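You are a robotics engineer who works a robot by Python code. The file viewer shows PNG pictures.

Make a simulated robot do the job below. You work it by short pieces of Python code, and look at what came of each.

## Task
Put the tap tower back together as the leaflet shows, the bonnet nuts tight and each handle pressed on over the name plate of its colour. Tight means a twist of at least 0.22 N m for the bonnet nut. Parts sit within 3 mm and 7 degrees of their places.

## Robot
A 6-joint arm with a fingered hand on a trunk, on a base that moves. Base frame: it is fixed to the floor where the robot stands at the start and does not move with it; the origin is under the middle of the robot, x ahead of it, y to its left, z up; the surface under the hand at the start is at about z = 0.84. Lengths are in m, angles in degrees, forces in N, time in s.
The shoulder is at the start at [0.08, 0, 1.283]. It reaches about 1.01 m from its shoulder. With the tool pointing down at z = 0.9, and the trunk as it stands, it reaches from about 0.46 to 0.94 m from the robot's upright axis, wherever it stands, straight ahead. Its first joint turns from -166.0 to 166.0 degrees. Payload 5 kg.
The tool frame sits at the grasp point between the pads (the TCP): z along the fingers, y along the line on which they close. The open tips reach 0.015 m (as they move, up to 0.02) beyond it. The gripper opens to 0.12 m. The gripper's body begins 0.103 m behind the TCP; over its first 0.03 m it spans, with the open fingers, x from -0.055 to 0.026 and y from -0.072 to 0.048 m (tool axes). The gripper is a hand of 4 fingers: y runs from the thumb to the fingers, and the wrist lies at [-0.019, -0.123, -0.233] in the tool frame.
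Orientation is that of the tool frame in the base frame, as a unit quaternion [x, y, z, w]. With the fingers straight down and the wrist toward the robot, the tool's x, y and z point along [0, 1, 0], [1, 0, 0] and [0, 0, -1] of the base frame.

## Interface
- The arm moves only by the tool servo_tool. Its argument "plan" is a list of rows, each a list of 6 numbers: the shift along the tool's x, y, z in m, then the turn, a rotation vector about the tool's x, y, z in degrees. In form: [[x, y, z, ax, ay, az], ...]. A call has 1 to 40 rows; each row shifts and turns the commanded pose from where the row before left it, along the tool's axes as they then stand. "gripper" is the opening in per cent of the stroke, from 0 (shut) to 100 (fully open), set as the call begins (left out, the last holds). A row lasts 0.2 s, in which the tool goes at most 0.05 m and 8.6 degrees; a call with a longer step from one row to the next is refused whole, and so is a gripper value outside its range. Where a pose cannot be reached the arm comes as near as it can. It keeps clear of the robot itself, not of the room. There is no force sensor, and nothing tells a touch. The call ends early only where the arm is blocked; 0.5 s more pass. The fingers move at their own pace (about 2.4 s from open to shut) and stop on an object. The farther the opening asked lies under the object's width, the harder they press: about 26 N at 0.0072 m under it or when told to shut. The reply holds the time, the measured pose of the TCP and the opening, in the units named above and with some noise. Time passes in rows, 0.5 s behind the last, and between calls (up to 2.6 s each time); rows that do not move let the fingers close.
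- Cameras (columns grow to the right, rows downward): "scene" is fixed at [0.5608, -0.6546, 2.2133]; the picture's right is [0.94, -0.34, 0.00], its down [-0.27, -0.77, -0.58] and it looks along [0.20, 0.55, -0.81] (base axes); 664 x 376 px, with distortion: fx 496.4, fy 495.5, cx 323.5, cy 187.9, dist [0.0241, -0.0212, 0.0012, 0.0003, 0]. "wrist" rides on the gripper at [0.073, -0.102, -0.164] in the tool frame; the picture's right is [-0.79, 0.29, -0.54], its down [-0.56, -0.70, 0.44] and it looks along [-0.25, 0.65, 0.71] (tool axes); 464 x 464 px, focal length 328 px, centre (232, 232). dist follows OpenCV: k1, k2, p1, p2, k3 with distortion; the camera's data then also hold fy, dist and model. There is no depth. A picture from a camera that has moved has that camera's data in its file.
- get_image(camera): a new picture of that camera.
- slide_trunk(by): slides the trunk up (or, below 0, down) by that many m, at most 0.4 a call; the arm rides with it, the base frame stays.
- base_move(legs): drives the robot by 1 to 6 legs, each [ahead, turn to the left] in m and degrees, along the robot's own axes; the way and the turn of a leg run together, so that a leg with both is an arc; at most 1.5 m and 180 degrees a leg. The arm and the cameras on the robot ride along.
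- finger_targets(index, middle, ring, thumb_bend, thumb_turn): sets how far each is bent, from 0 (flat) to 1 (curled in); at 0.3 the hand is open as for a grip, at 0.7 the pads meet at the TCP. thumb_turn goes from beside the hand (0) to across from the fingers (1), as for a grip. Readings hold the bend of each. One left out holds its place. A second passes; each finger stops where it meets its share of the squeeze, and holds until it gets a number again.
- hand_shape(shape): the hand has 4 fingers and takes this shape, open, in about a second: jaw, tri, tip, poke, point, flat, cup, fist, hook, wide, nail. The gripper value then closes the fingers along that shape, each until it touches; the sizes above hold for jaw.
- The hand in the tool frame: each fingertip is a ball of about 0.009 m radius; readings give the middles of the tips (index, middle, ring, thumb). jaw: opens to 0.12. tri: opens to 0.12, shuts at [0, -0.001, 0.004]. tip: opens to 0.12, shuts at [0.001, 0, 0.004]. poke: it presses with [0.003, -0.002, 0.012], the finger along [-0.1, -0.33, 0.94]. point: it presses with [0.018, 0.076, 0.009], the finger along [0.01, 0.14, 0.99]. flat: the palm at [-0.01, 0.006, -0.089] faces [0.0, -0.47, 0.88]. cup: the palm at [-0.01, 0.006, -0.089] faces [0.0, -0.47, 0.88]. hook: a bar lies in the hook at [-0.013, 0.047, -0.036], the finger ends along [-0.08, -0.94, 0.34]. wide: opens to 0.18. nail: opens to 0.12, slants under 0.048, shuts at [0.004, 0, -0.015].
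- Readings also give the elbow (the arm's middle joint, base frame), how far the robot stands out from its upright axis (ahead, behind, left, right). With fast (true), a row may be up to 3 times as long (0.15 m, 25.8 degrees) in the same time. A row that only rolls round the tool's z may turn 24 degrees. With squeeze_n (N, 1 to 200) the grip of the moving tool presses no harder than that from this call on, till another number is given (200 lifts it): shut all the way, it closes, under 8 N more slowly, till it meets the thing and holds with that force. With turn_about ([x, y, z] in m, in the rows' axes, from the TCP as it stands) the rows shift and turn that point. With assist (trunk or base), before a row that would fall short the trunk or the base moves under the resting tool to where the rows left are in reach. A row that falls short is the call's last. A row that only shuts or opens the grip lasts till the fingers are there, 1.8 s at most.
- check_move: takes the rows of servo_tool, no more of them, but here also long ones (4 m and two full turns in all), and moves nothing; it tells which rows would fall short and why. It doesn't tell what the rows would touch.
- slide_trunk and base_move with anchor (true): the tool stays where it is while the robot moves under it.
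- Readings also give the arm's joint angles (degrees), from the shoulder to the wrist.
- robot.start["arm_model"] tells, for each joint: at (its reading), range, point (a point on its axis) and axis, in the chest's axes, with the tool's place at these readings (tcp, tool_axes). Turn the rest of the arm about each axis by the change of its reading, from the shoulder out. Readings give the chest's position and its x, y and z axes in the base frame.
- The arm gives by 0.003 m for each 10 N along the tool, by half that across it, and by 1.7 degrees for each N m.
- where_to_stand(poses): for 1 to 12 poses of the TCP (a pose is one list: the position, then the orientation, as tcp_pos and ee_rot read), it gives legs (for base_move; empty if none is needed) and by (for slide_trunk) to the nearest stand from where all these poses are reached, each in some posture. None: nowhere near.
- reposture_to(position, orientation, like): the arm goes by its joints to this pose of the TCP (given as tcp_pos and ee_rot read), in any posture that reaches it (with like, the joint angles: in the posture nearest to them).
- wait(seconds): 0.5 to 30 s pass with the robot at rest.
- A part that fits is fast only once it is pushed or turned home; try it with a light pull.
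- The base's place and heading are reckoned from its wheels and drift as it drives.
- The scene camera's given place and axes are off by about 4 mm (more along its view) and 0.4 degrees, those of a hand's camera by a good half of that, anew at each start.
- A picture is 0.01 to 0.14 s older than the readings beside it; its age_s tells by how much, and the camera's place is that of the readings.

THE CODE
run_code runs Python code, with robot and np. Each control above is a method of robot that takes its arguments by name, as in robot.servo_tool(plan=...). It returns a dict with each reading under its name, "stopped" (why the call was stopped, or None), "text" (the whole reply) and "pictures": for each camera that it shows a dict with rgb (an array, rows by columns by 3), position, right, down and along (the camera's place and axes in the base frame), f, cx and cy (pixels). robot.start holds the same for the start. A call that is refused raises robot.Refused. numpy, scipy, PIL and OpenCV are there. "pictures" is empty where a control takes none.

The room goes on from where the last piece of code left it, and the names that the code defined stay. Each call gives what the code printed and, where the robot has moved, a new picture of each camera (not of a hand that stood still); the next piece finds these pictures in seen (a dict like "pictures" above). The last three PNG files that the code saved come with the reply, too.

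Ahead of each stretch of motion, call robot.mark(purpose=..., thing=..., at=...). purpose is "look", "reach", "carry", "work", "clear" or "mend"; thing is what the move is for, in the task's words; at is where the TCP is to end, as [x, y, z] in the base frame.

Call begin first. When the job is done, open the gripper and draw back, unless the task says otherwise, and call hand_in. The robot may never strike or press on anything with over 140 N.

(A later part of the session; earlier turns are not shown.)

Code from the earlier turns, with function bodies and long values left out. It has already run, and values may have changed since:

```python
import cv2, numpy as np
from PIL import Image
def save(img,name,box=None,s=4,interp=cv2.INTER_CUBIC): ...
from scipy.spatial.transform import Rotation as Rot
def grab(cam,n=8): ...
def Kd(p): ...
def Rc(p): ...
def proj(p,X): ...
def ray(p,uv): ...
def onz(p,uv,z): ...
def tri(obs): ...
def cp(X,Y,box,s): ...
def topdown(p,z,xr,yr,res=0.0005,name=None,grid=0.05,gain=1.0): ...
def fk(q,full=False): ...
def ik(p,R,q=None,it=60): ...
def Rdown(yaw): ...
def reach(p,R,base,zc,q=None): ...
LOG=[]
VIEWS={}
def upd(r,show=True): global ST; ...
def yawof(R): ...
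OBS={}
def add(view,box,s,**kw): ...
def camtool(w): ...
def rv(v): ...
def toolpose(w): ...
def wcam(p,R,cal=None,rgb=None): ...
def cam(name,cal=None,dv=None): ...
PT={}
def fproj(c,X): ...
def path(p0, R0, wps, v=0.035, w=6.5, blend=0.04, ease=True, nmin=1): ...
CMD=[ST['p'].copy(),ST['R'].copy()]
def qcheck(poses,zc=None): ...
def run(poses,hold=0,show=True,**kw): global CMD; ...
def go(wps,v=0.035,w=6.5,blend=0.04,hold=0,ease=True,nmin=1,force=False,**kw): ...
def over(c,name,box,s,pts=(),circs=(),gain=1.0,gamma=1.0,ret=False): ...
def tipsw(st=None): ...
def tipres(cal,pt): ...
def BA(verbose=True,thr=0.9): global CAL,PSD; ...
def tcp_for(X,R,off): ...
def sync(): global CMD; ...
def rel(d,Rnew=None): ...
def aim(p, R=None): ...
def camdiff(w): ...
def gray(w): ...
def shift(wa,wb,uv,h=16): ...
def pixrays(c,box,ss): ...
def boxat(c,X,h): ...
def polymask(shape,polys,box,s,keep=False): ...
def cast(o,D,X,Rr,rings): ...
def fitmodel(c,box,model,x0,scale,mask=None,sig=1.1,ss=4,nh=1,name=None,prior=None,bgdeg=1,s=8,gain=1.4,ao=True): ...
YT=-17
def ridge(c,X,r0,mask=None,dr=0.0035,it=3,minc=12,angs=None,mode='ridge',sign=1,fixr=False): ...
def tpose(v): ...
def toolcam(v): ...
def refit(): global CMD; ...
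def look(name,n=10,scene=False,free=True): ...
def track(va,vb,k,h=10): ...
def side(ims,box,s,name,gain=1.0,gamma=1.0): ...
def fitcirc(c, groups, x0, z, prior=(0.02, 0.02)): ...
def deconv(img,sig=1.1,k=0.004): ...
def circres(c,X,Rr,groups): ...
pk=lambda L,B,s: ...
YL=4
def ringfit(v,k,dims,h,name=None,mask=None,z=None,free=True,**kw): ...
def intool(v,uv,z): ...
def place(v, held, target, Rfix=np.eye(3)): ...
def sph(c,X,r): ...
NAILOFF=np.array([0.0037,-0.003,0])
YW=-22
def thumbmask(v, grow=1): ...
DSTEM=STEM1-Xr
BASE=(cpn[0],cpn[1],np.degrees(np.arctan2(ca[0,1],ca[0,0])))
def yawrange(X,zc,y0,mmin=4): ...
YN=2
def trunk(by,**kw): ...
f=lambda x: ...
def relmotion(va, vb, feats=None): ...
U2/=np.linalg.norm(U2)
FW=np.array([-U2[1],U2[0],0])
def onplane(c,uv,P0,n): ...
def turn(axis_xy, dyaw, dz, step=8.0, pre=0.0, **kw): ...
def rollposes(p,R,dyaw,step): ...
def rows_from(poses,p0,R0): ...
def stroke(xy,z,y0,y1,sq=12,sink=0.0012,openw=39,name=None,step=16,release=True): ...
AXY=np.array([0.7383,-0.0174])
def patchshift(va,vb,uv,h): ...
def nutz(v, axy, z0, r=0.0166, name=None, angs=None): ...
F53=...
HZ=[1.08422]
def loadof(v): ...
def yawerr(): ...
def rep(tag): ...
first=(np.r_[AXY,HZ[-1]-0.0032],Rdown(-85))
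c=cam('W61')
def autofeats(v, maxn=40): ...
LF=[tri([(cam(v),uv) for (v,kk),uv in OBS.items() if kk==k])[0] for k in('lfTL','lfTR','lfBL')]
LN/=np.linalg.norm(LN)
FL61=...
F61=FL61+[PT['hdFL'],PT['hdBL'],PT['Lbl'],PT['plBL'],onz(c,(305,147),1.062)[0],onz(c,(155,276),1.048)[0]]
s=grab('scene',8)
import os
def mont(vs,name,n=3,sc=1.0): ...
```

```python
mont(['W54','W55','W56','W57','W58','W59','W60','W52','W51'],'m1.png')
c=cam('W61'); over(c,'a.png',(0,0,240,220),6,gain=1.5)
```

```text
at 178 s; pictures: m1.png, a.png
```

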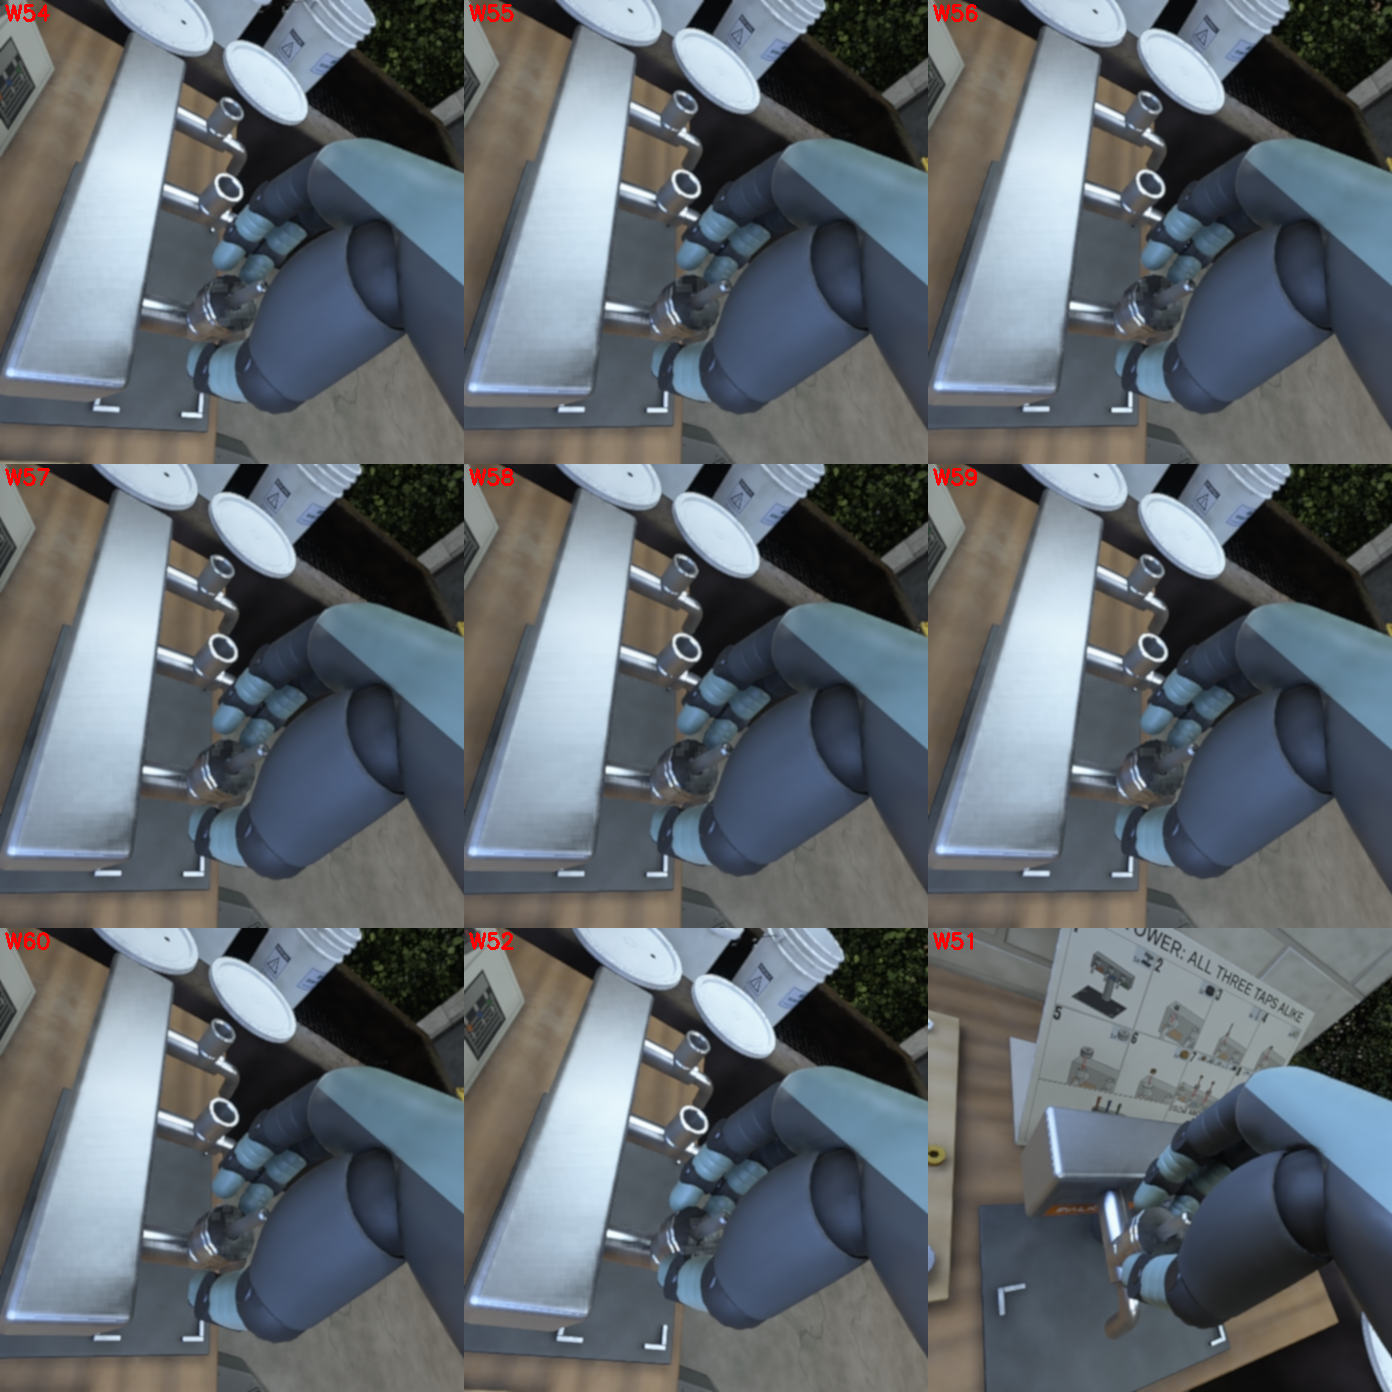

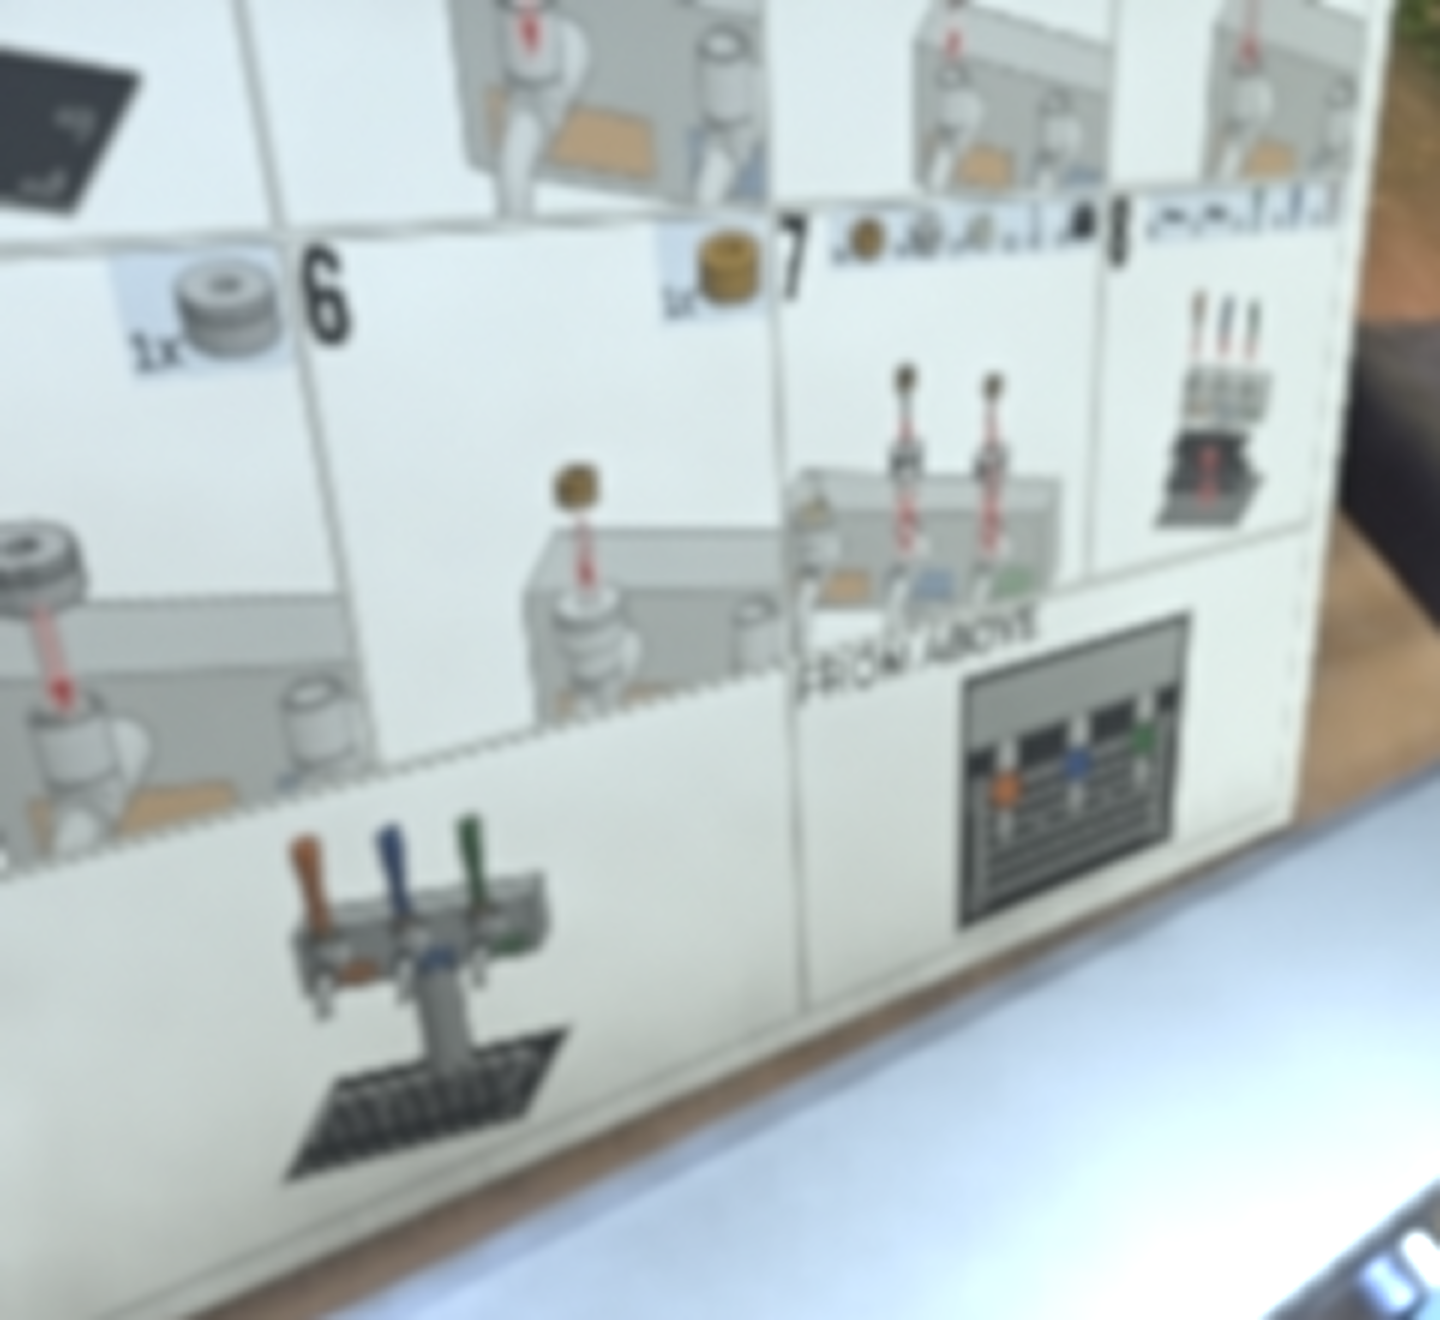

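View /workdir/runs/start0/leaf.png

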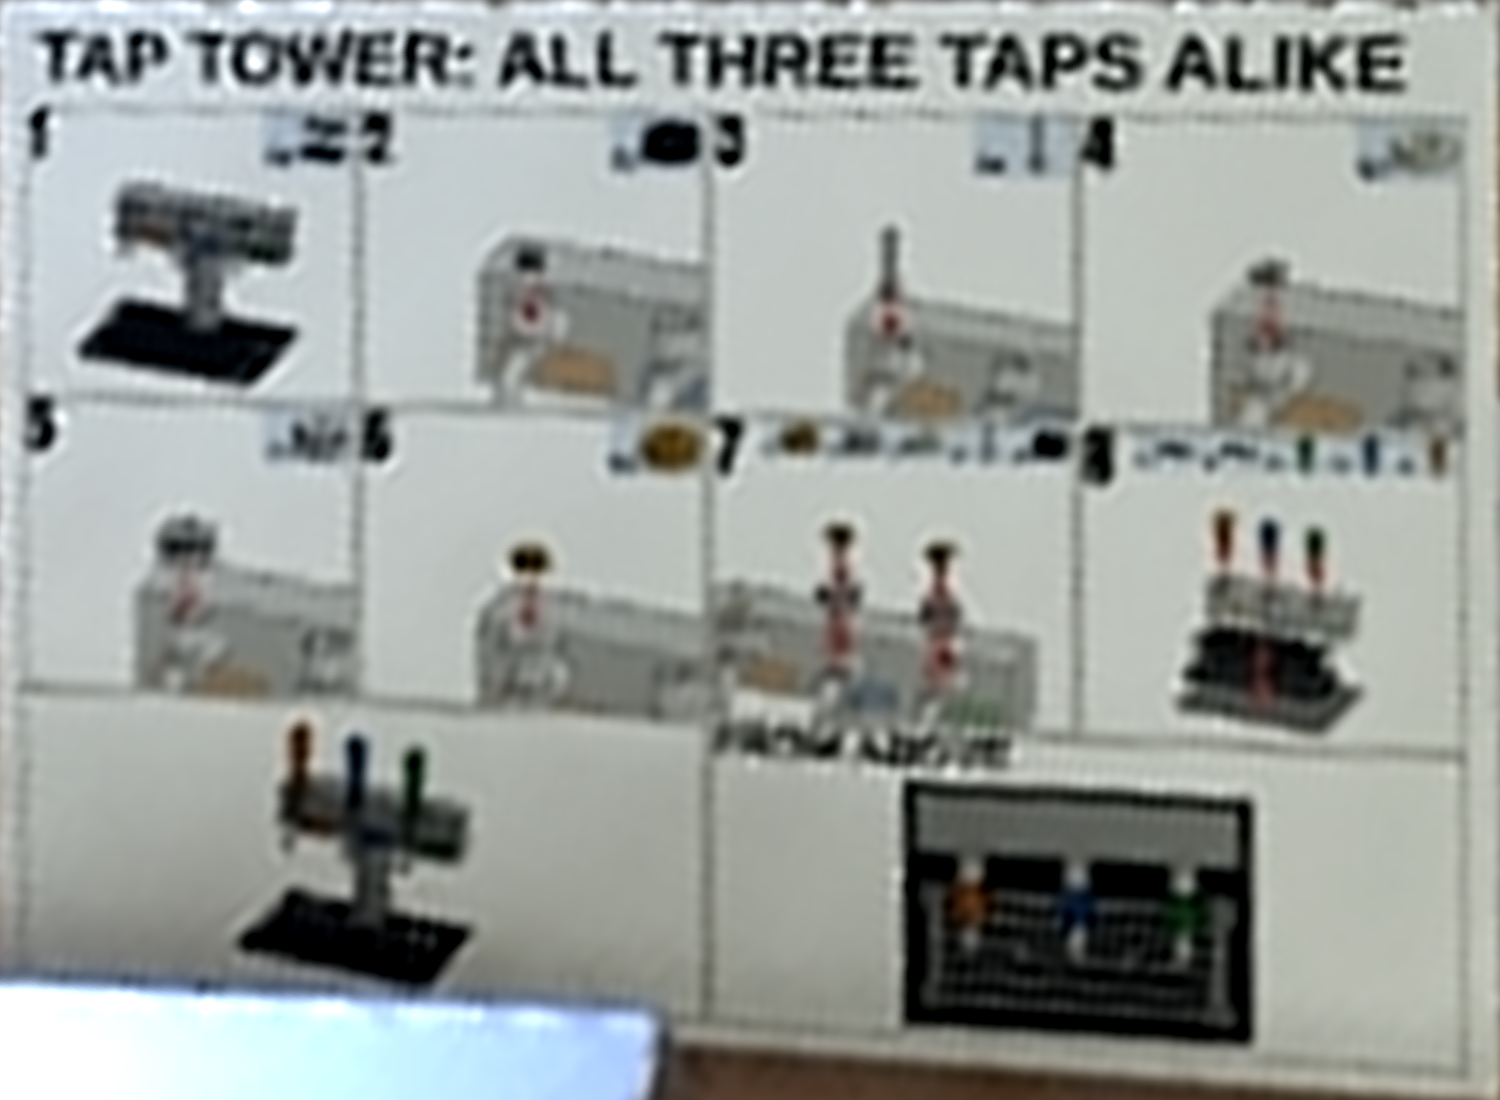

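```python
for s in LOG[-16:]:
    print(s['t'],s['p'].round(4),'yaw %.2f'%yawof(s['R']),s['R'][:,2].round(3),'w',s['grip_width'],'q',s['joint angles'],'tips',s['fingertips'][0],s['fingertips'][1],s['fingertips'][3])
print(LOG[-1].keys())
for v in ['W60g','W60','W61a','W61b','W61c','W61']:
    w=VIEWS[v]; print(v,w['st']['t'],w['cmd'][0].round(4),'%.2f'%yawof(w['cmd'][1]),w['tp'][0].round(4),'%.2f'%yawof(w['tp'][1]),'load %.1f'%loadof(v))
side([VIEWS[v]['rgb'] for v in ['W61a','W61b','W61c','W61']],(170,220,300,400),3,'a.png',gain=1.3)
```

```text
148.4 [ 0.7386 -0.0165  1.0801] yaw 56.90 [ 0.004 -0.001 -1.   ] w 0.0254 q [70.9, 26.9, 0.0, 87.2, 39.5, -108.2, -74.2] tips [0.0117, 0.0208, 0.0061] [-0.0112, 0.0212, 0.0054] [0.0007, -0.0261, 0.0037]
151.2 [ 0.7386 -0.0177  1.0788] yaw -90.34 [ 0.002 -0.002 -1.   ] w 0.0229 q [45.0, 20.5, 0.0, 97.5, -39.3, -108.7, 68.1] tips [0.0115, 0.0206, 0.0048] [-0.01, 0.0196, 0.0051] [0.0006, -0.024, 0.0041]
152.7 [ 0.7365 -0.0177  1.0785] yaw -90.23 [-0.    -0.002 -1.   ] w 0.0474 q [45.0, 20.4, 0.0, 97.6, -39.3, -108.6, 68.1] tips [0.0106, 0.0327, 0.005] [-0.0115, 0.0326, 0.0036] [-0.0001, -0.0343, 0.004]
155.2 [ 0.7392 -0.0167  1.08  ] yaw 56.76 [ 0.002 -0.001 -1.   ] w 0.0474 q [70.8, 27.1, 0.0, 87.0, 39.3, -108.2, -74.0] tips [0.0106, 0.0327, 0.005] [-0.0115, 0.0326, 0.0036] [-0.0001, -0.0343, 0.004]
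157.1 [ 0.7391 -0.0166  1.0799] yaw 56.90 [ 0.  0. -1.] w 0.0276 q [70.9, 27.0, 0.0, 87.1, 39.3, -108.3, -74.1] tips [0.0114, 0.0192, 0.0052] [-0.011, 0.0196, 0.0041] [0.0, -0.0261, 0.0028]
159.8 [ 0.7383 -0.0185  1.0791] yaw -90.12 [ 0.004 -0.004 -1.   ] w 0.0255 q [45.0, 20.4, 0.0, 97.6, -39.3, -108.4, 68.0] tips [0.0109, 0.0187, 0.004] [-0.011, 0.0196, 0.0041] [0.0003, -0.0252, 0.003]
161.5 [ 0.7387 -0.017   1.0793] yaw -90.00 [ 0.002 -0.002 -1.   ] w 0.0482 q [44.9, 20.4, 0.0, 97.4, -39.2, -108.4, 68.0] tips [0.0114, 0.0323, 0.0037] [-0.0104, 0.0317, 0.0044] [-0.0001, -0.033, 0.002]
164.0 [ 0.7369 -0.0181  1.0785] yaw 57.01 [ 0.005  0.003 -1.   ] w 0.0482 q [71.1, 26.8, 0.0, 87.2, 39.6, -108.2, -74.3] tips [0.0114, 0.0323, 0.0037] [-0.0104, 0.0317, 0.0044] [-0.0001, -0.033, 0.002]
165.5 [ 0.7382 -0.0167  1.0799] yaw 56.76 [-0.001  0.002 -1.   ] w 0.0295 q [71.0, 26.9, 0.0, 87.1, 39.5, -108.3, -74.1] tips [0.0127, 0.0208, 0.0042] [-0.0113, 0.0213, 0.0038] [0.0003, -0.0265, 0.003]
168.2 [ 0.7398 -0.0174  1.0782] yaw -90.11 [-0.    -0.006 -1.   ] w 0.0257 q [44.9, 20.6, 0.0, 97.3, -39.4, -108.4, 68.0] tips [0.0117, 0.0187, 0.004] [-0.0116, 0.0207, 0.0057] [-0.0029, -0.0244, 0.0023]
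169.7 [ 0.7391 -0.0168  1.0789] yaw -90.00 [-0.002 -0.002 -1.   ] w 0.0475 q [44.9, 20.6, 0.0, 97.3, -39.3, -108.6, 67.9] tips [0.0122, 0.0332, 0.005] [-0.0111, 0.0335, 0.0056] [0.0001, -0.0341, 0.0027]
171.6 [ 0.7378 -0.0177  1.0786] yaw -10.14 [-0.003 -0.003 -1.   ] w 0.0475 q [62.8, 11.3, 0.0, 110.9, 8.1, -86.2, -11.6] tips [0.0122, 0.0332, 0.005] [-0.0111, 0.0335, 0.0056] [-0.0002, -0.0325, 0.0031]
173.5 [ 0.7402 -0.018   1.0781] yaw -10.39 [-0.002 -0.001 -1.   ] w 0.0245 q [62.8, 11.4, 0.0, 110.8, 8.0, -86.1, -11.5] tips [0.0118, 0.0201, 0.005] [-0.0124, 0.0202, 0.0042] [0.0, -0.0244, 0.0021]
174.8 [ 0.7394 -0.0159  1.0789] yaw -29.49 [ 0.002  0.004 -1.   ] w 0.0233 q [57.3, 10.3, 0.0, 112.3, -6.5, -85.9, 9.6] tips [0.0118, 0.0189, 0.0046] [-0.012, 0.0219, 0.0052] [-0.0048, -0.0238, 0.0032]
176.2 [ 0.7413 -0.0161  1.0776] yaw -49.51 [ 0.006  0.    -1.   ] w 0.0244 q [51.6, 11.8, 0.0, 110.2, -21.0, -90.5, 30.8] tips [0.0105, 0.0181, 0.0059] [-0.012, 0.0223, 0.0049] [0.0062, -0.0222, 0.0031]
177.7 [ 0.7389 -0.017   1.078 ] yaw -50.01 [ 0.004  0.001 -1.   ] w 0.0477 q [51.6, 11.8, 0.0, 110.2, -21.3, -90.8, 31.1] tips [0.0116, 0.0317, 0.005] [-0.0119, 0.0322, 0.0038] [-0.0001, -0.0343, 0.0036]
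dict_keys(['stopped', 't', 'tcp_pos', 'ee_rot', 'grip_width', 'shape', 'bend', 'fingertips', 'joint angles', 'elbow', "joints allow a turn about the tool's z of", 'trunk travel left (down, up)', 'robot x, y, heading', 'stands out', 'chest position', 'chest axes', 'p', 'R'])
W60g 168.2 [ 0.7383 -0.0174  1.0788] -90.00 [ 0.7395 -0.0179  1.0782] -90.11 load 3.0
W60 169.7 [ 0.7383 -0.0174  1.0788] -90.00 [ 0.739  -0.0171  1.0793] -90.08 load 0.5
W61a 173.5 [ 0.7383 -0.0174  1.0784] -10.00 [ 0.7392 -0.018   1.078 ] -10.34 load -0.3
W61b 174.8 [ 0.7383 -0.0174  1.0784] -30.00 [ 0.7392 -0.0162  1.0785] -29.51 load 4.7
W61c 176.2 [ 0.7383 -0.0174  1.0784] -50.00 [ 0.7413 -0.0156  1.0783] -49.43 load -6.9
W61 177.7 [ 0.7383 -0.0174  1.0783] -50.00 [ 0.7387 -0.0171  1.0779] -49.98 load -0.1
at 178 s; pictures: a.png
```

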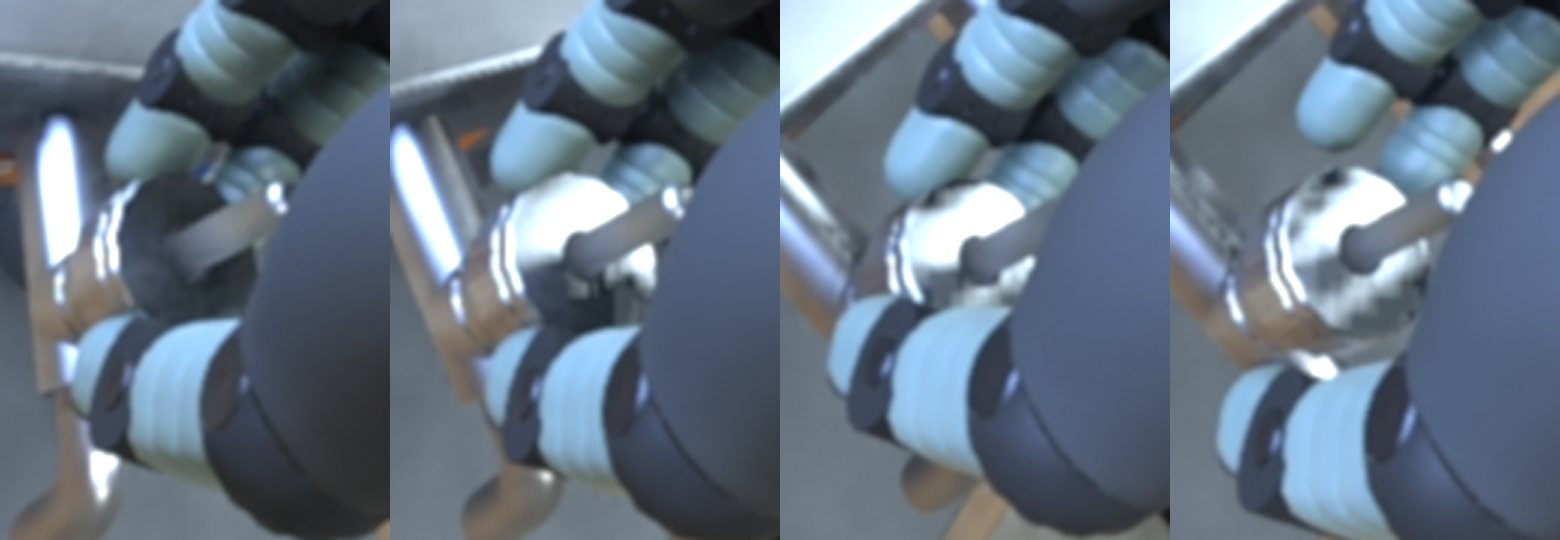

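```python
print(len(F61))
robot.mark(purpose='work',thing='bonnet nut on the orange tap',at=[0.7383,-0.0174,1.0784])
run([],hold=1,gripper=0,squeeze_n=24); rep('grip'); look('62a',n=8,free=False)
run(rollposes(CMD[0],CMD[1],-18,5)); rep('twist'); look('62b',n=8,free=False)
run([],hold=1,gripper=40); rep('open'); look('62',n=8,free=False)
print(relmotion('W62','W62b',F61))
print(relmotion('W61','W62a',F61))
side([VIEWS[v]['rgb'] for v in ['W61','W62a','W62b','W62']],(170,220,300,400),3,'a.png',gain=1.3)
```

```text
17
t 179.4 stop None tcp [ 0.7386 -0.0169  1.0778] yaw -50.0 z [ 0.0026 -0.0012 -1.    ] w 0.0262 q [51.5, 11.7, 0.0, 110.2, -21.4, -90.8, 31.2] zc 1.5555
  rows 1 meas-cmd mm [ 0.3  0.5 -0.5] deg [-0.07 -0.14 -0.02] tips [0.0109, 0.0202, 0.0058] [0.0009, -0.0234, 0.0026]
grip yaw -50.0 err -0.02 load -1.1 [0.0109, 0.0202, 0.0058] [-0.0113, 0.0222, 0.0038] [0.0009, -0.0234, 0.0026] pos [ 0.3  0.5 -0.5]
  look 62a fused-cmd [ 0.3  0.4 -0.9] cam-tcp [ 0.  -0.2 -0.8]
t 181.0 stop None tcp [ 0.74   -0.016   1.0761] yaw -67.6 z [ 0.0039  0.0008 -1.    ] w 0.0242 q [47.6, 14.9, 0.0, 105.7, -31.3, -97.9, 48.4] zc 1.5548
  rows 5 meas-cmd mm [ 1.7  1.4 -2.2] deg [ 0.04 -0.22  0.37] tips [0.0115, 0.0191, 0.0037] [-0.0035, -0.0217, 0.0038]
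twist yaw -68.0 err 0.37 load 3.6 [0.0115, 0.0191, 0.0037] [-0.0112, 0.022, 0.0036] [-0.0035, -0.0217, 0.0038] pos [ 1.7  1.4 -2.2]
  look 62b fused-cmd [ 2.   0.3 -1.4] cam-tcp [ 0.7 -2.2  1.7]
t 182.7 stop None tcp [ 0.7381 -0.0162  1.0781] yaw -68.1 z [ 0.0016  0.0023 -1.    ] w 0.048 q [47.6, 14.9, 0.0, 105.6, -31.4, -98.1, 48.6] zc 1.5544
  rows 1 meas-cmd mm [-0.2  1.2 -0.2] deg [ 0.13 -0.09 -0.1 ] tips [0.0113, 0.0334, 0.0046] [-0.0011, -0.033, 0.003]
open yaw -68.0 err -0.10 load 1.3 [0.0113, 0.0334, 0.0046] [-0.0108, 0.0332, 0.0046] [-0.0011, -0.033, 0.003] pos [-0.2  1.2 -0.2]
  look 62 fused-cmd [-0.2  1.1 -0.4] cam-tcp [ 0.1 -0.1 -0.3]
(array([ 1.428 ,  0.6875, -0.0679]), array([0.0199, 0.1131, 0.4362]), 10, 0.07562800983697775)
(array([-0.3436,  0.4211, -0.2607]), array([-0.0274, -0.0056,  0.0085]), 15, 0.13256282644264794)
at 183 s; pictures: scene, wrist, a.png
```

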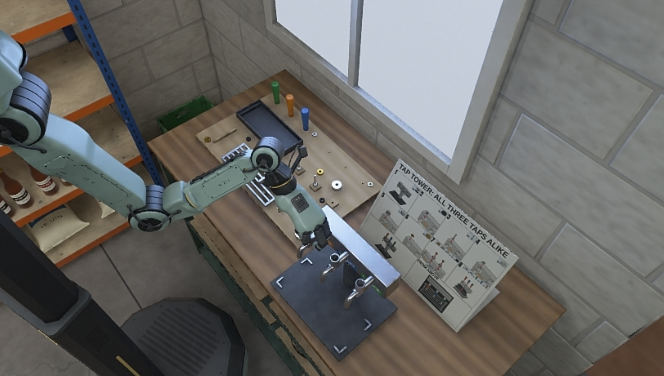

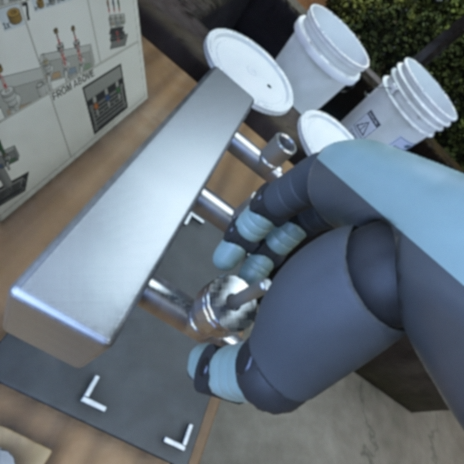

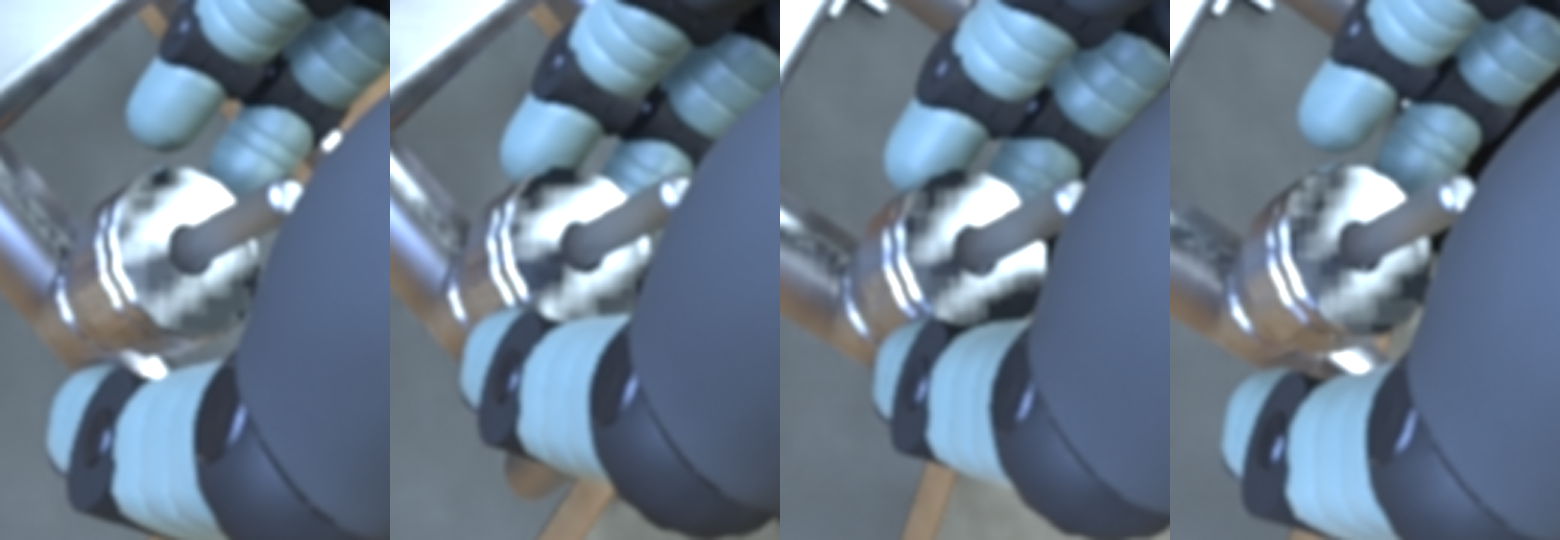

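```python
def wind(va,vb,F):
    d,r,n,e=relmotion(va,vb,F); R=tpose(va)[1]
    print(va,vb,'shift(tool) mm',(R.T@d).round(2),'turn(tool) deg',(R.T@r).round(3),n,round(e,2),'load %.1f'%loadof(vb))
for k in ['54','55','56','57','58','59','60']: wind('W'+k,'W'+k+'g',F53)
wind('W53','W52',F53)
wind('W61','W61c',F61); wind('W62','W62b',F61); wind('W61','W62a',F61)
print(len(F53),np.round(F61,3))
```

```text
W54 W54g shift(tool) mm [ 0.53  1.25 -0.19] turn(tool) deg [-0.039 -0.029  0.115] 12 0.27 load 0.6
W55 W55g shift(tool) mm [ 1.12  0.05 -0.15] turn(tool) deg [-0.091 -0.075  0.248] 12 0.24 load -0.2
W56 W56g shift(tool) mm [ 2.2   0.51 -0.04] turn(tool) deg [-0.288  0.071  0.158] 12 0.24 load -1.1
W57 W57g shift(tool) mm [-0.42  0.86 -0.11] turn(tool) deg [-0.055 -0.099 -0.266] 12 0.2 load -1.1
W58 W58g shift(tool) mm [ 0.91  0.16 -0.2 ] turn(tool) deg [-0.073 -0.067  0.052] 12 0.24 load 0.1
W59 W59g shift(tool) mm [ 0.33  1.25 -0.68] turn(tool) deg [-0.394  0.115  0.005] 12 0.23 load -0.3
W60 W60g shift(tool) mm [1.4  0.59 0.18] turn(tool) deg [-0.128  0.213  0.015] 12 0.11 load 3.0
W53 W52 shift(tool) mm [ 1.66 -2.1  -1.41] turn(tool) deg [ 0.035  0.116 -0.702] 12 0.28 load 0.0
W61 W61c shift(tool) mm [ 2.97  0.56 -0.33] turn(tool) deg [-0.136  0.181 -0.547] 16 0.27 load -6.9
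W62 W62b shift(tool) mm [ 1.57 -0.12 -0.01] turn(tool) deg [ 0.073 -0.092 -0.436] 10 0.08 load 3.6
W61 W62a shift(tool) mm [ 0.01 -0.6   0.17] turn(tool) deg [-0.031 -0.026  0.004] 16 0.13 load -1.1
15 [[ 1.026  0.003  0.989]
 [ 1.034 -0.018  0.99 ]
 [ 1.064 -0.102  0.991]
 [ 1.03  -0.066  0.957]
 [ 1.059 -0.162  0.948]
 [ 1.097 -0.257  0.955]
 [ 1.035 -0.227  0.873]
 [ 0.978 -0.035  0.892]
 [ 0.999  0.029  0.961]
 [ 1.037 -0.148  0.922]
 [ 1.145 -0.284  1.016]
 [ 0.766  0.044  1.061]
 [ 0.812  0.064  1.063]
 [ 0.737  0.031  0.855]
 [ 0.819  0.078  0.845]
 [ 0.866 -0.217  1.062]
 [ 0.776  0.005  1.048]]
at 183 s; pictures: none, as the robot has not moved
```

```python
print(FW,U2,LF,LN,YL,YW,YN,YT,NAILOFF,AXY,DSTEM)
for k in ['54','55','56','57','58','59','60']: pass
def handpts():
    P=[];r=[]
    for x in (-0.04,0.009):
        for y in (-0.055,-0.015,0.028):
            for z in (-0.135,-0.10): P.append((x,y,z)); r.append(0.022)
    for t in np.linspace(0,1,4): P.append(np.array([-0.015,-0.06,-0.14])*(1-t)+t*np.array([-0.019,-0.123,-0.233])); r.append(0.05)
    P.append((0.073,-0.102,-0.164)); r.append(0.028); P.append((0.05,-0.11,-0.19)); r.append(0.028)
    for x in (0.008,-0.014,-0.036):
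        P+= [(x,0.045,-0.065),(x,0.04,-0.035)]; r+=[0.012,0.011]
    P+=[(0,-0.045,-0.065),(0,-0.04,-0.035)]; r+=[0.016,0.012]
    return np.array(P,float),np.array(r)
HP,HR=handpts()
def dbox(P,o,ax,lo,hi):
    L=(P-o)@np.array(ax).T; d=np.maximum(np.maximum(np.array(lo)-L,L-np.array(hi)),0); return np.linalg.norm(d,axis=1)
def dcyl(P,xy,r,z0,z1):
    a=np.maximum(np.hypot(P[:,0]-xy[0],P[:,1]-xy[1])-r,0); b=np.maximum(np.maximum(z0-P[:,2],P[:,2]-z1),0); return np.hypot(a,b)
OBST={}
def clear(p,R,skip=()):
    P=p+HP@R.T; out={k:(f(P)-HR).min() for k,f in OBST.items() if k not in skip}; k=min(out,key=out.get); return k,round(out[k],3)
print(PT['hdFL'],PT['hdBL'])
for zc in (1.555,1.52,1.483,1.44,1.40):
    print(zc,'brassT',yawrange([0.852,0.139,0.8525],zc,-10),reach(np.array([0.852,0.139,0.8525]),Rdown(-20),BASE,zc)[0].round(0) if reach(np.array([0.852,0.139,0.8525]),Rdown(-20),BASE,zc)[0]>-99 else None,
      'sealC',yawrange([0.85,0.214,0.8525],zc,0),'tap1',yawrange([0.7383,-0.0174,1.14],zc,-17),'tap2',yawrange([0.772,-0.103,1.15],zc,-25),yawrange([0.772,-0.103,1.08],zc,-25),'tap3',yawrange([0.807,-0.19,1.15],zc,-30),yawrange([0.807,-0.19,1.08],zc,-30))
```

```text
[0.9348 0.3552 0.    ] [ 0.3552 -0.9348  0.    ] [array([1.0561, 0.1185, 1.1029]), array([ 1.1987, -0.2768,  1.1055]), array([0.9126, 0.0657, 0.845 ])] [ 0.8102  0.2889 -0.51  ] 4 -22 2 -17 [ 0.0037 -0.003   0.    ] [ 0.7383 -0.0174] [-0.0002 -0.0001  0.0386]
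[0.7661 0.0438 1.0607] [0.8124 0.0642 1.0628]
1.555 brassT [50, -75] 57.0 sealC [60, -65] tap1 [43, -77] tap2 [50, -95] [75, -110] tap3 [70, -120] [60, -140]
1.52 brassT [65, -85] 63.0 sealC [70, -80] tap1 [33, -67] tap2 [40, -85] [60, -100] tap3 [70, -110] [65, -145]
1.483 brassT [75, -95] 57.0 sealC [80, -90] tap1 [18, -47] tap2 [30, -70] [50, -95] tap3 [75, -100] [70, -120]
1.44 brassT [90, -110] 50.0 sealC [95, -100] tap1 [-22, -12] tap2 [10, -50] [40, -80] tap3 [45, -90] [75, -105]
1.4 brassT [100, -120] 43.0 sealC [105, -110] tap1 [-22, -12] tap2 [-30, -20] [25, -65] tap3 [30, -75] [55, -95]
at 183 s; pictures: none, as the robot has not moved
```

```python
T1=np.r_[AXY,0]
print('head from tap1',(PT['hdFL']-T1)@FW,(PT['hdFL']-T1)@U2,(PT['hdBL']-T1)@FW,(PT['hdBL']-T1)@U2)
AXS=[FW,U2,[0,0,1]]
OBST['head']=lambda P:dbox(P,T1,AXS,[0.0475,-0.05,0.995],[0.10,0.24,1.063])
OBST['post']=lambda P:dcyl(P,(T1+0.074*FW+0.094*U2)[:2],0.028,0.84,1.0)
for i in range(3):
    OBST['tap%d'%(i+1)]=lambda P,i=i:np.minimum(dcyl(P,(T1+0.094*i*U2)[:2],0.017,1.02,1.082),dbox(P,T1+0.094*i*U2,AXS,[-0.05,-0.011,0.985],[0.05,0.011,1.05]))
lu=(LF[1]-LF[0]); lu/=np.linalg.norm(lu); lv=np.cross(LN,lu); lv*=np.sign(lv[2])
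OBST['leaf']=lambda P:dbox(P,LF[2],[lu,lv,LN],[0,0,0],[0.42,0.30,0.01])
OBST['lev2']=lambda P:dcyl(P,(0.847,0.275),0.005,0.85,0.921)
OBST['lev3']=lambda P:dcyl(P,(0.816,0.36),0.005,0.85,0.921)
for nm,xy in dict(hg=(0.840,0.706),ho=(0.871,0.622),hb=(0.90,0.54)).items(): OBST[nm]=lambda P,xy=xy:dcyl(P,xy,0.015,0.85,0.956)
for y in (20,0,-10,-20,-30,-40,-50,-60):
    R=Rdown(y); p=tcp_for([0.852,0.139,0.8525],R,NAILOFF); print(y,clear(p,R),clear(p+[0,0,0.05],R),clear(p+[0,0,0.1],R),clear(p+[0,0,0.15],R))
c=cam('W48'); over(c,'a.png',(0,0,260,340),4,pts=[PT['brassT'],PT['sealC'],PT['nutA'],PT['brassM'],PT['lev2']],gain=1.2)
over(cam('W0'),'b.png',(0,0,200,180),6,pts=[PT['brassT'],PT['sealC'],PT['nutA']],gain=1.2)
```

```text
head from tap1 0.047705959365869306 -0.04734668641119712 0.09827684476122285 -0.04994445816758949
20 ('head', np.float64(-0.014)) ('head', np.float64(-0.012)) ('head', np.float64(-0.006)) ('head', np.float64(0.021))
0 ('head', np.float64(0.009)) ('head', np.float64(0.009)) ('head', np.float64(0.011)) ('head', np.float64(0.03))
-10 ('head', np.float64(0.017)) ('head', np.float64(0.016)) ('head', np.float64(0.016)) ('head', np.float64(0.033))
-20 ('head', np.float64(0.018)) ('head', np.float64(0.017)) ('head', np.float64(0.017)) ('head', np.float64(0.034))
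-30 ('head', np.float64(0.021)) ('head', np.float64(0.021)) ('head', np.float64(0.021)) ('head', np.float64(0.036))
-40 ('head', np.float64(0.018)) ('head', np.float64(0.018)) ('head', np.float64(0.018)) ('head', np.float64(0.034))
-50 ('head', np.float64(0.012)) ('head', np.float64(0.011)) ('head', np.float64(0.011)) ('head', np.float64(0.028))
-60 ('head', np.float64(0.009)) ('head', np.float64(0.008)) ('head', np.float64(0.008)) ('head', np.float64(0.019))
at 183 s; pictures: a.png, b.png
```

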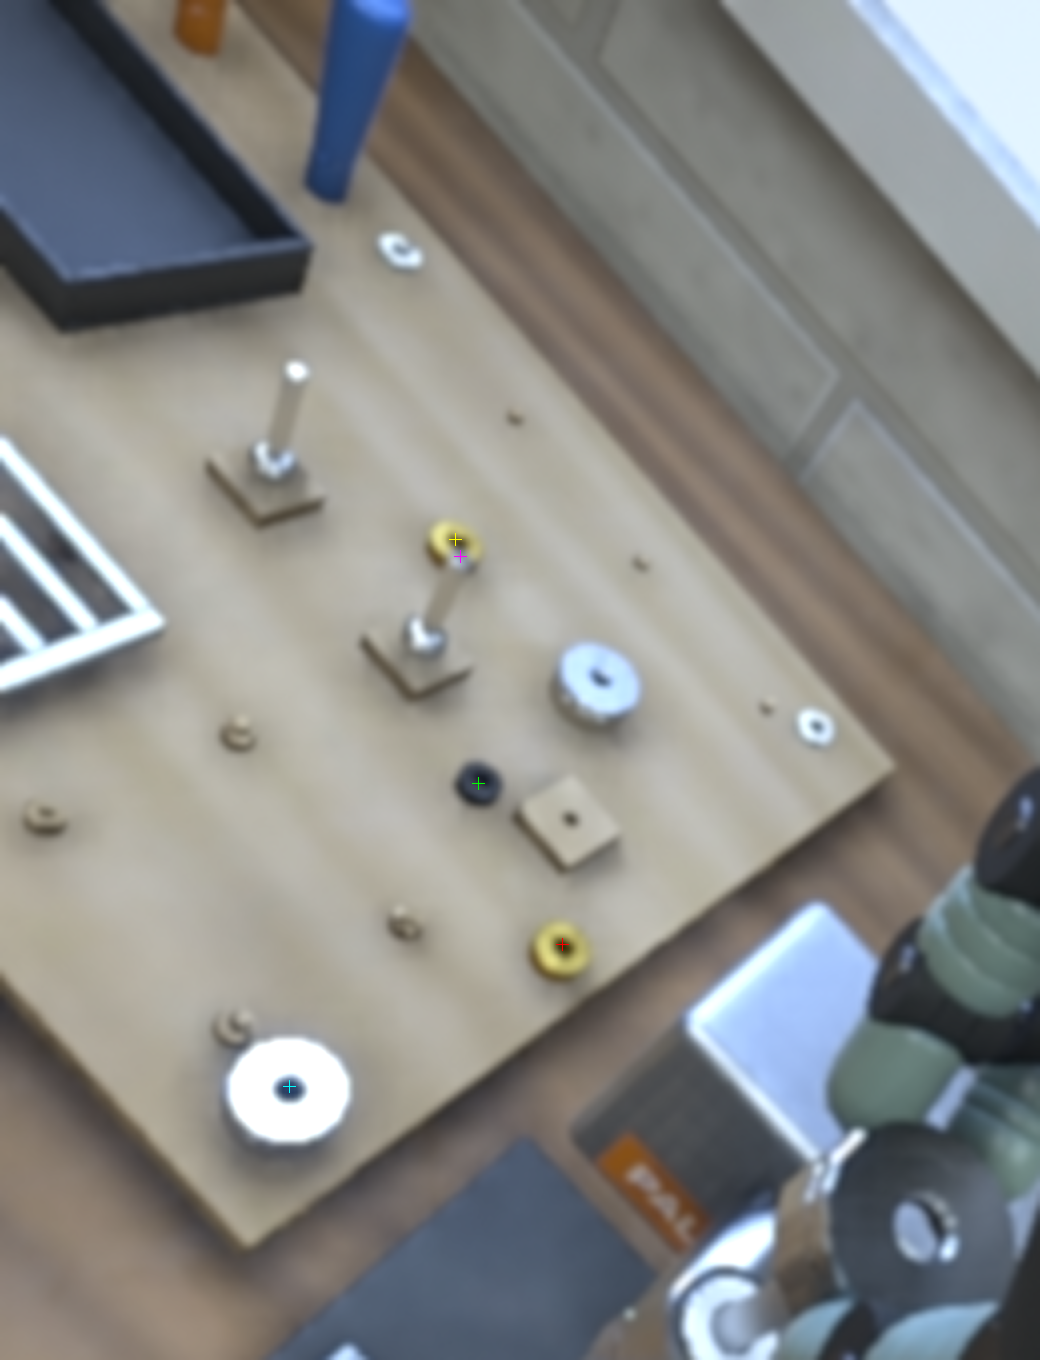

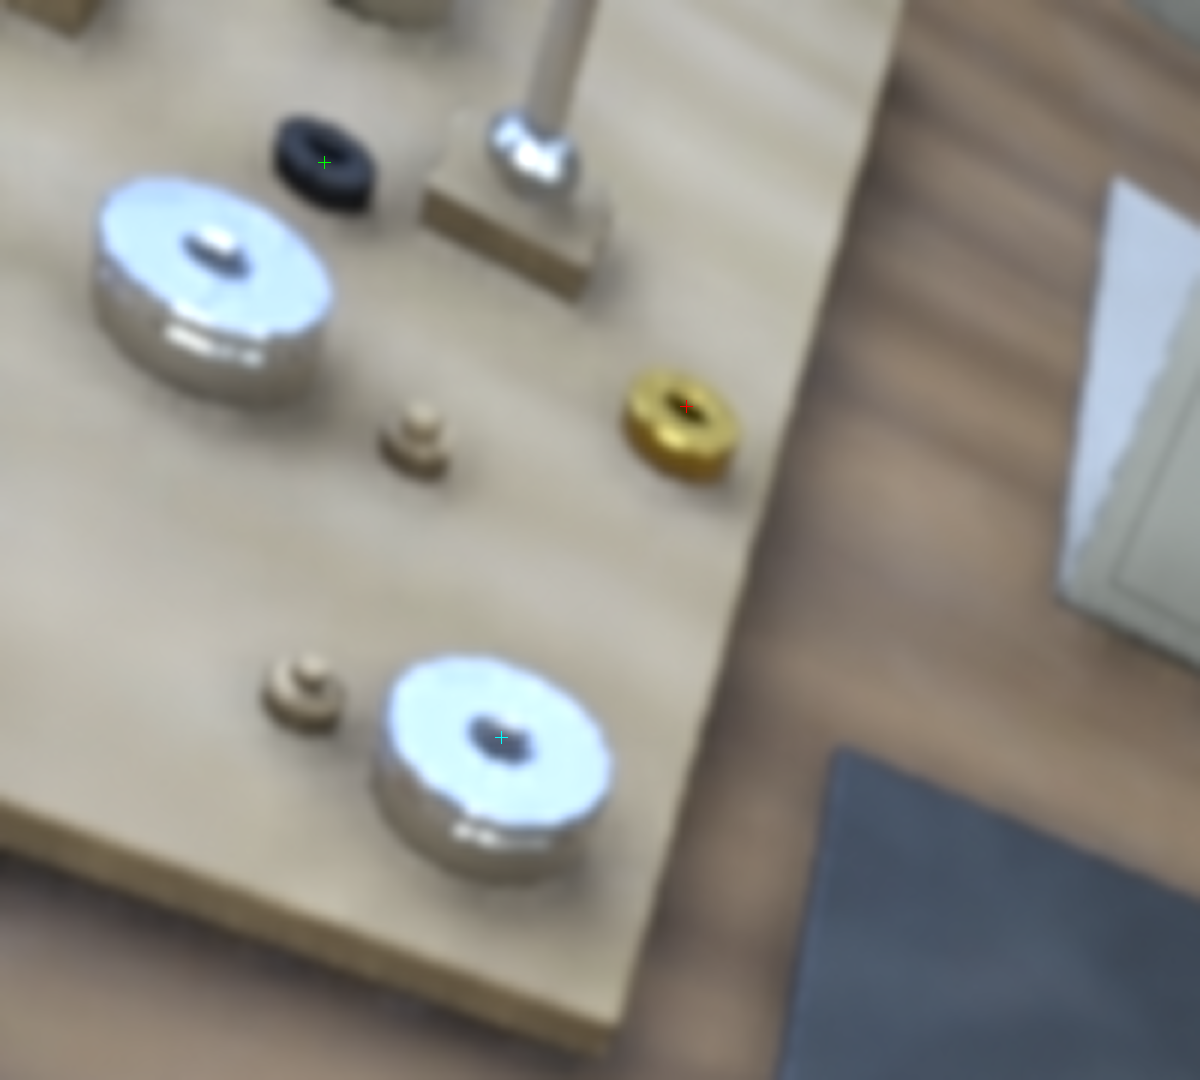

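```python
HP=np.vstack([HP,[(0.004,0.028,-0.002),(0.002,-0.03,-0.002),(-0.014,0.05,0),(-0.036,0.05,0)]]); HR=np.r_[HR,[0.011]*4]
def pathclear(poses,skip=()):
    return min([clear(p,R,skip) for p,R in poses],key=lambda a:a[1])
robot.mark(purpose='clear',thing='bonnet nut on the orange tap',at=[0.7383,-0.0174,1.15])
go([(np.r_[AXY,1.15],Rdown(-45))],v=0.025,w=8,squeeze_n=200)
look('63',n=10,scene=True)
R=Rdown(-15); ph=tcp_for([0.852,0.139,0.880],R,NAILOFF)
robot.mark(purpose='reach',thing='brass ring',at=[float(ph[0]),float(ph[1]),0.854])
upd(robot.hand_shape(shape='nail'))
wps=[(np.array([ph[0]-0.01,ph[1]+0.02,1.15]),Rdown(-20)),(ph+[0,0.008,0.08],R),(ph,R)]
ps=path(*CMD,wps,0.04,6.5,0.07); print(pathclear(ps),[clear(*a)[1] for a in ps])
assert pathclear(ps)[1]>0.012
go(wps,v=0.04,blend=0.07,gripper=28)
look('64',n=10)
over(cam('W64'),'a.png',(150,220,330,400),5,pts=[PT['brassT']],gain=1.3)
over(cam('W63'),'b.png',(100,150,400,450),4,pts=[np.r_[AXY,1.1132],np.r_[AXY,1.0812]],gain=1.2)
```

```text
t 184.1 stop None tcp [ 0.7384 -0.018   1.1486] yaw -45.1 z [ 0.0023 -0.0055 -1.    ] w 0.048 q [52.7, 16.5, 0.0, 117.1, -18.7, -100.1, 22.4] zc 1.5544
  rows 5 meas-cmd mm [ 0.1 -0.6 -1.4] deg [-0.32 -0.13 -0.08] tips [0.0113, 0.0334, 0.0046] [-0.0011, -0.033, 0.003]
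  look 63 fused-cmd [ 0.2 -0.5 -0.7] cam-tcp [ 0.6 -0.8 -0.1]
t 185.0 stop None tcp [ 0.7383 -0.0181  1.1484] yaw -45.2 z [ 0.0015 -0.0037 -1.    ] w 0.1145 q [52.7, 16.5, 0.0, 117.1, -18.8, -100.1, 22.5] zc 1.5544
('head', np.float64(0.016)) [np.float64(0.06), np.float64(0.062), np.float64(0.07), np.float64(0.076), np.float64(0.079), np.float64(0.081), np.float64(0.076), np.float64(0.069), np.float64(0.063), np.float64(0.037), np.float64(0.023), np.float64(0.02), np.float64(0.017), np.float64(0.016)]
t 188.3 stop None tcp [0.8542 0.1358 0.8787] yaw -15.4 z [ 0.  0. -1.] w 0.0337 q [39.8, 19.3, 0.0, 65.3, -11.6, -49.1, 19.3] zc 1.5544
  rows 14 meas-cmd mm [ 0.3  1.2 -1.3] deg [ 0.    0.   -0.37] tips [0.0034, 0.0273, -0.0152] [0.0032, -0.0271, -0.0165]
  look 64 fused-cmd [-0.1  0.6 -0.8] cam-tcp [-0.8  0.  -0.7]
at 188 s; pictures: scene, wrist, a.png, b.png
```

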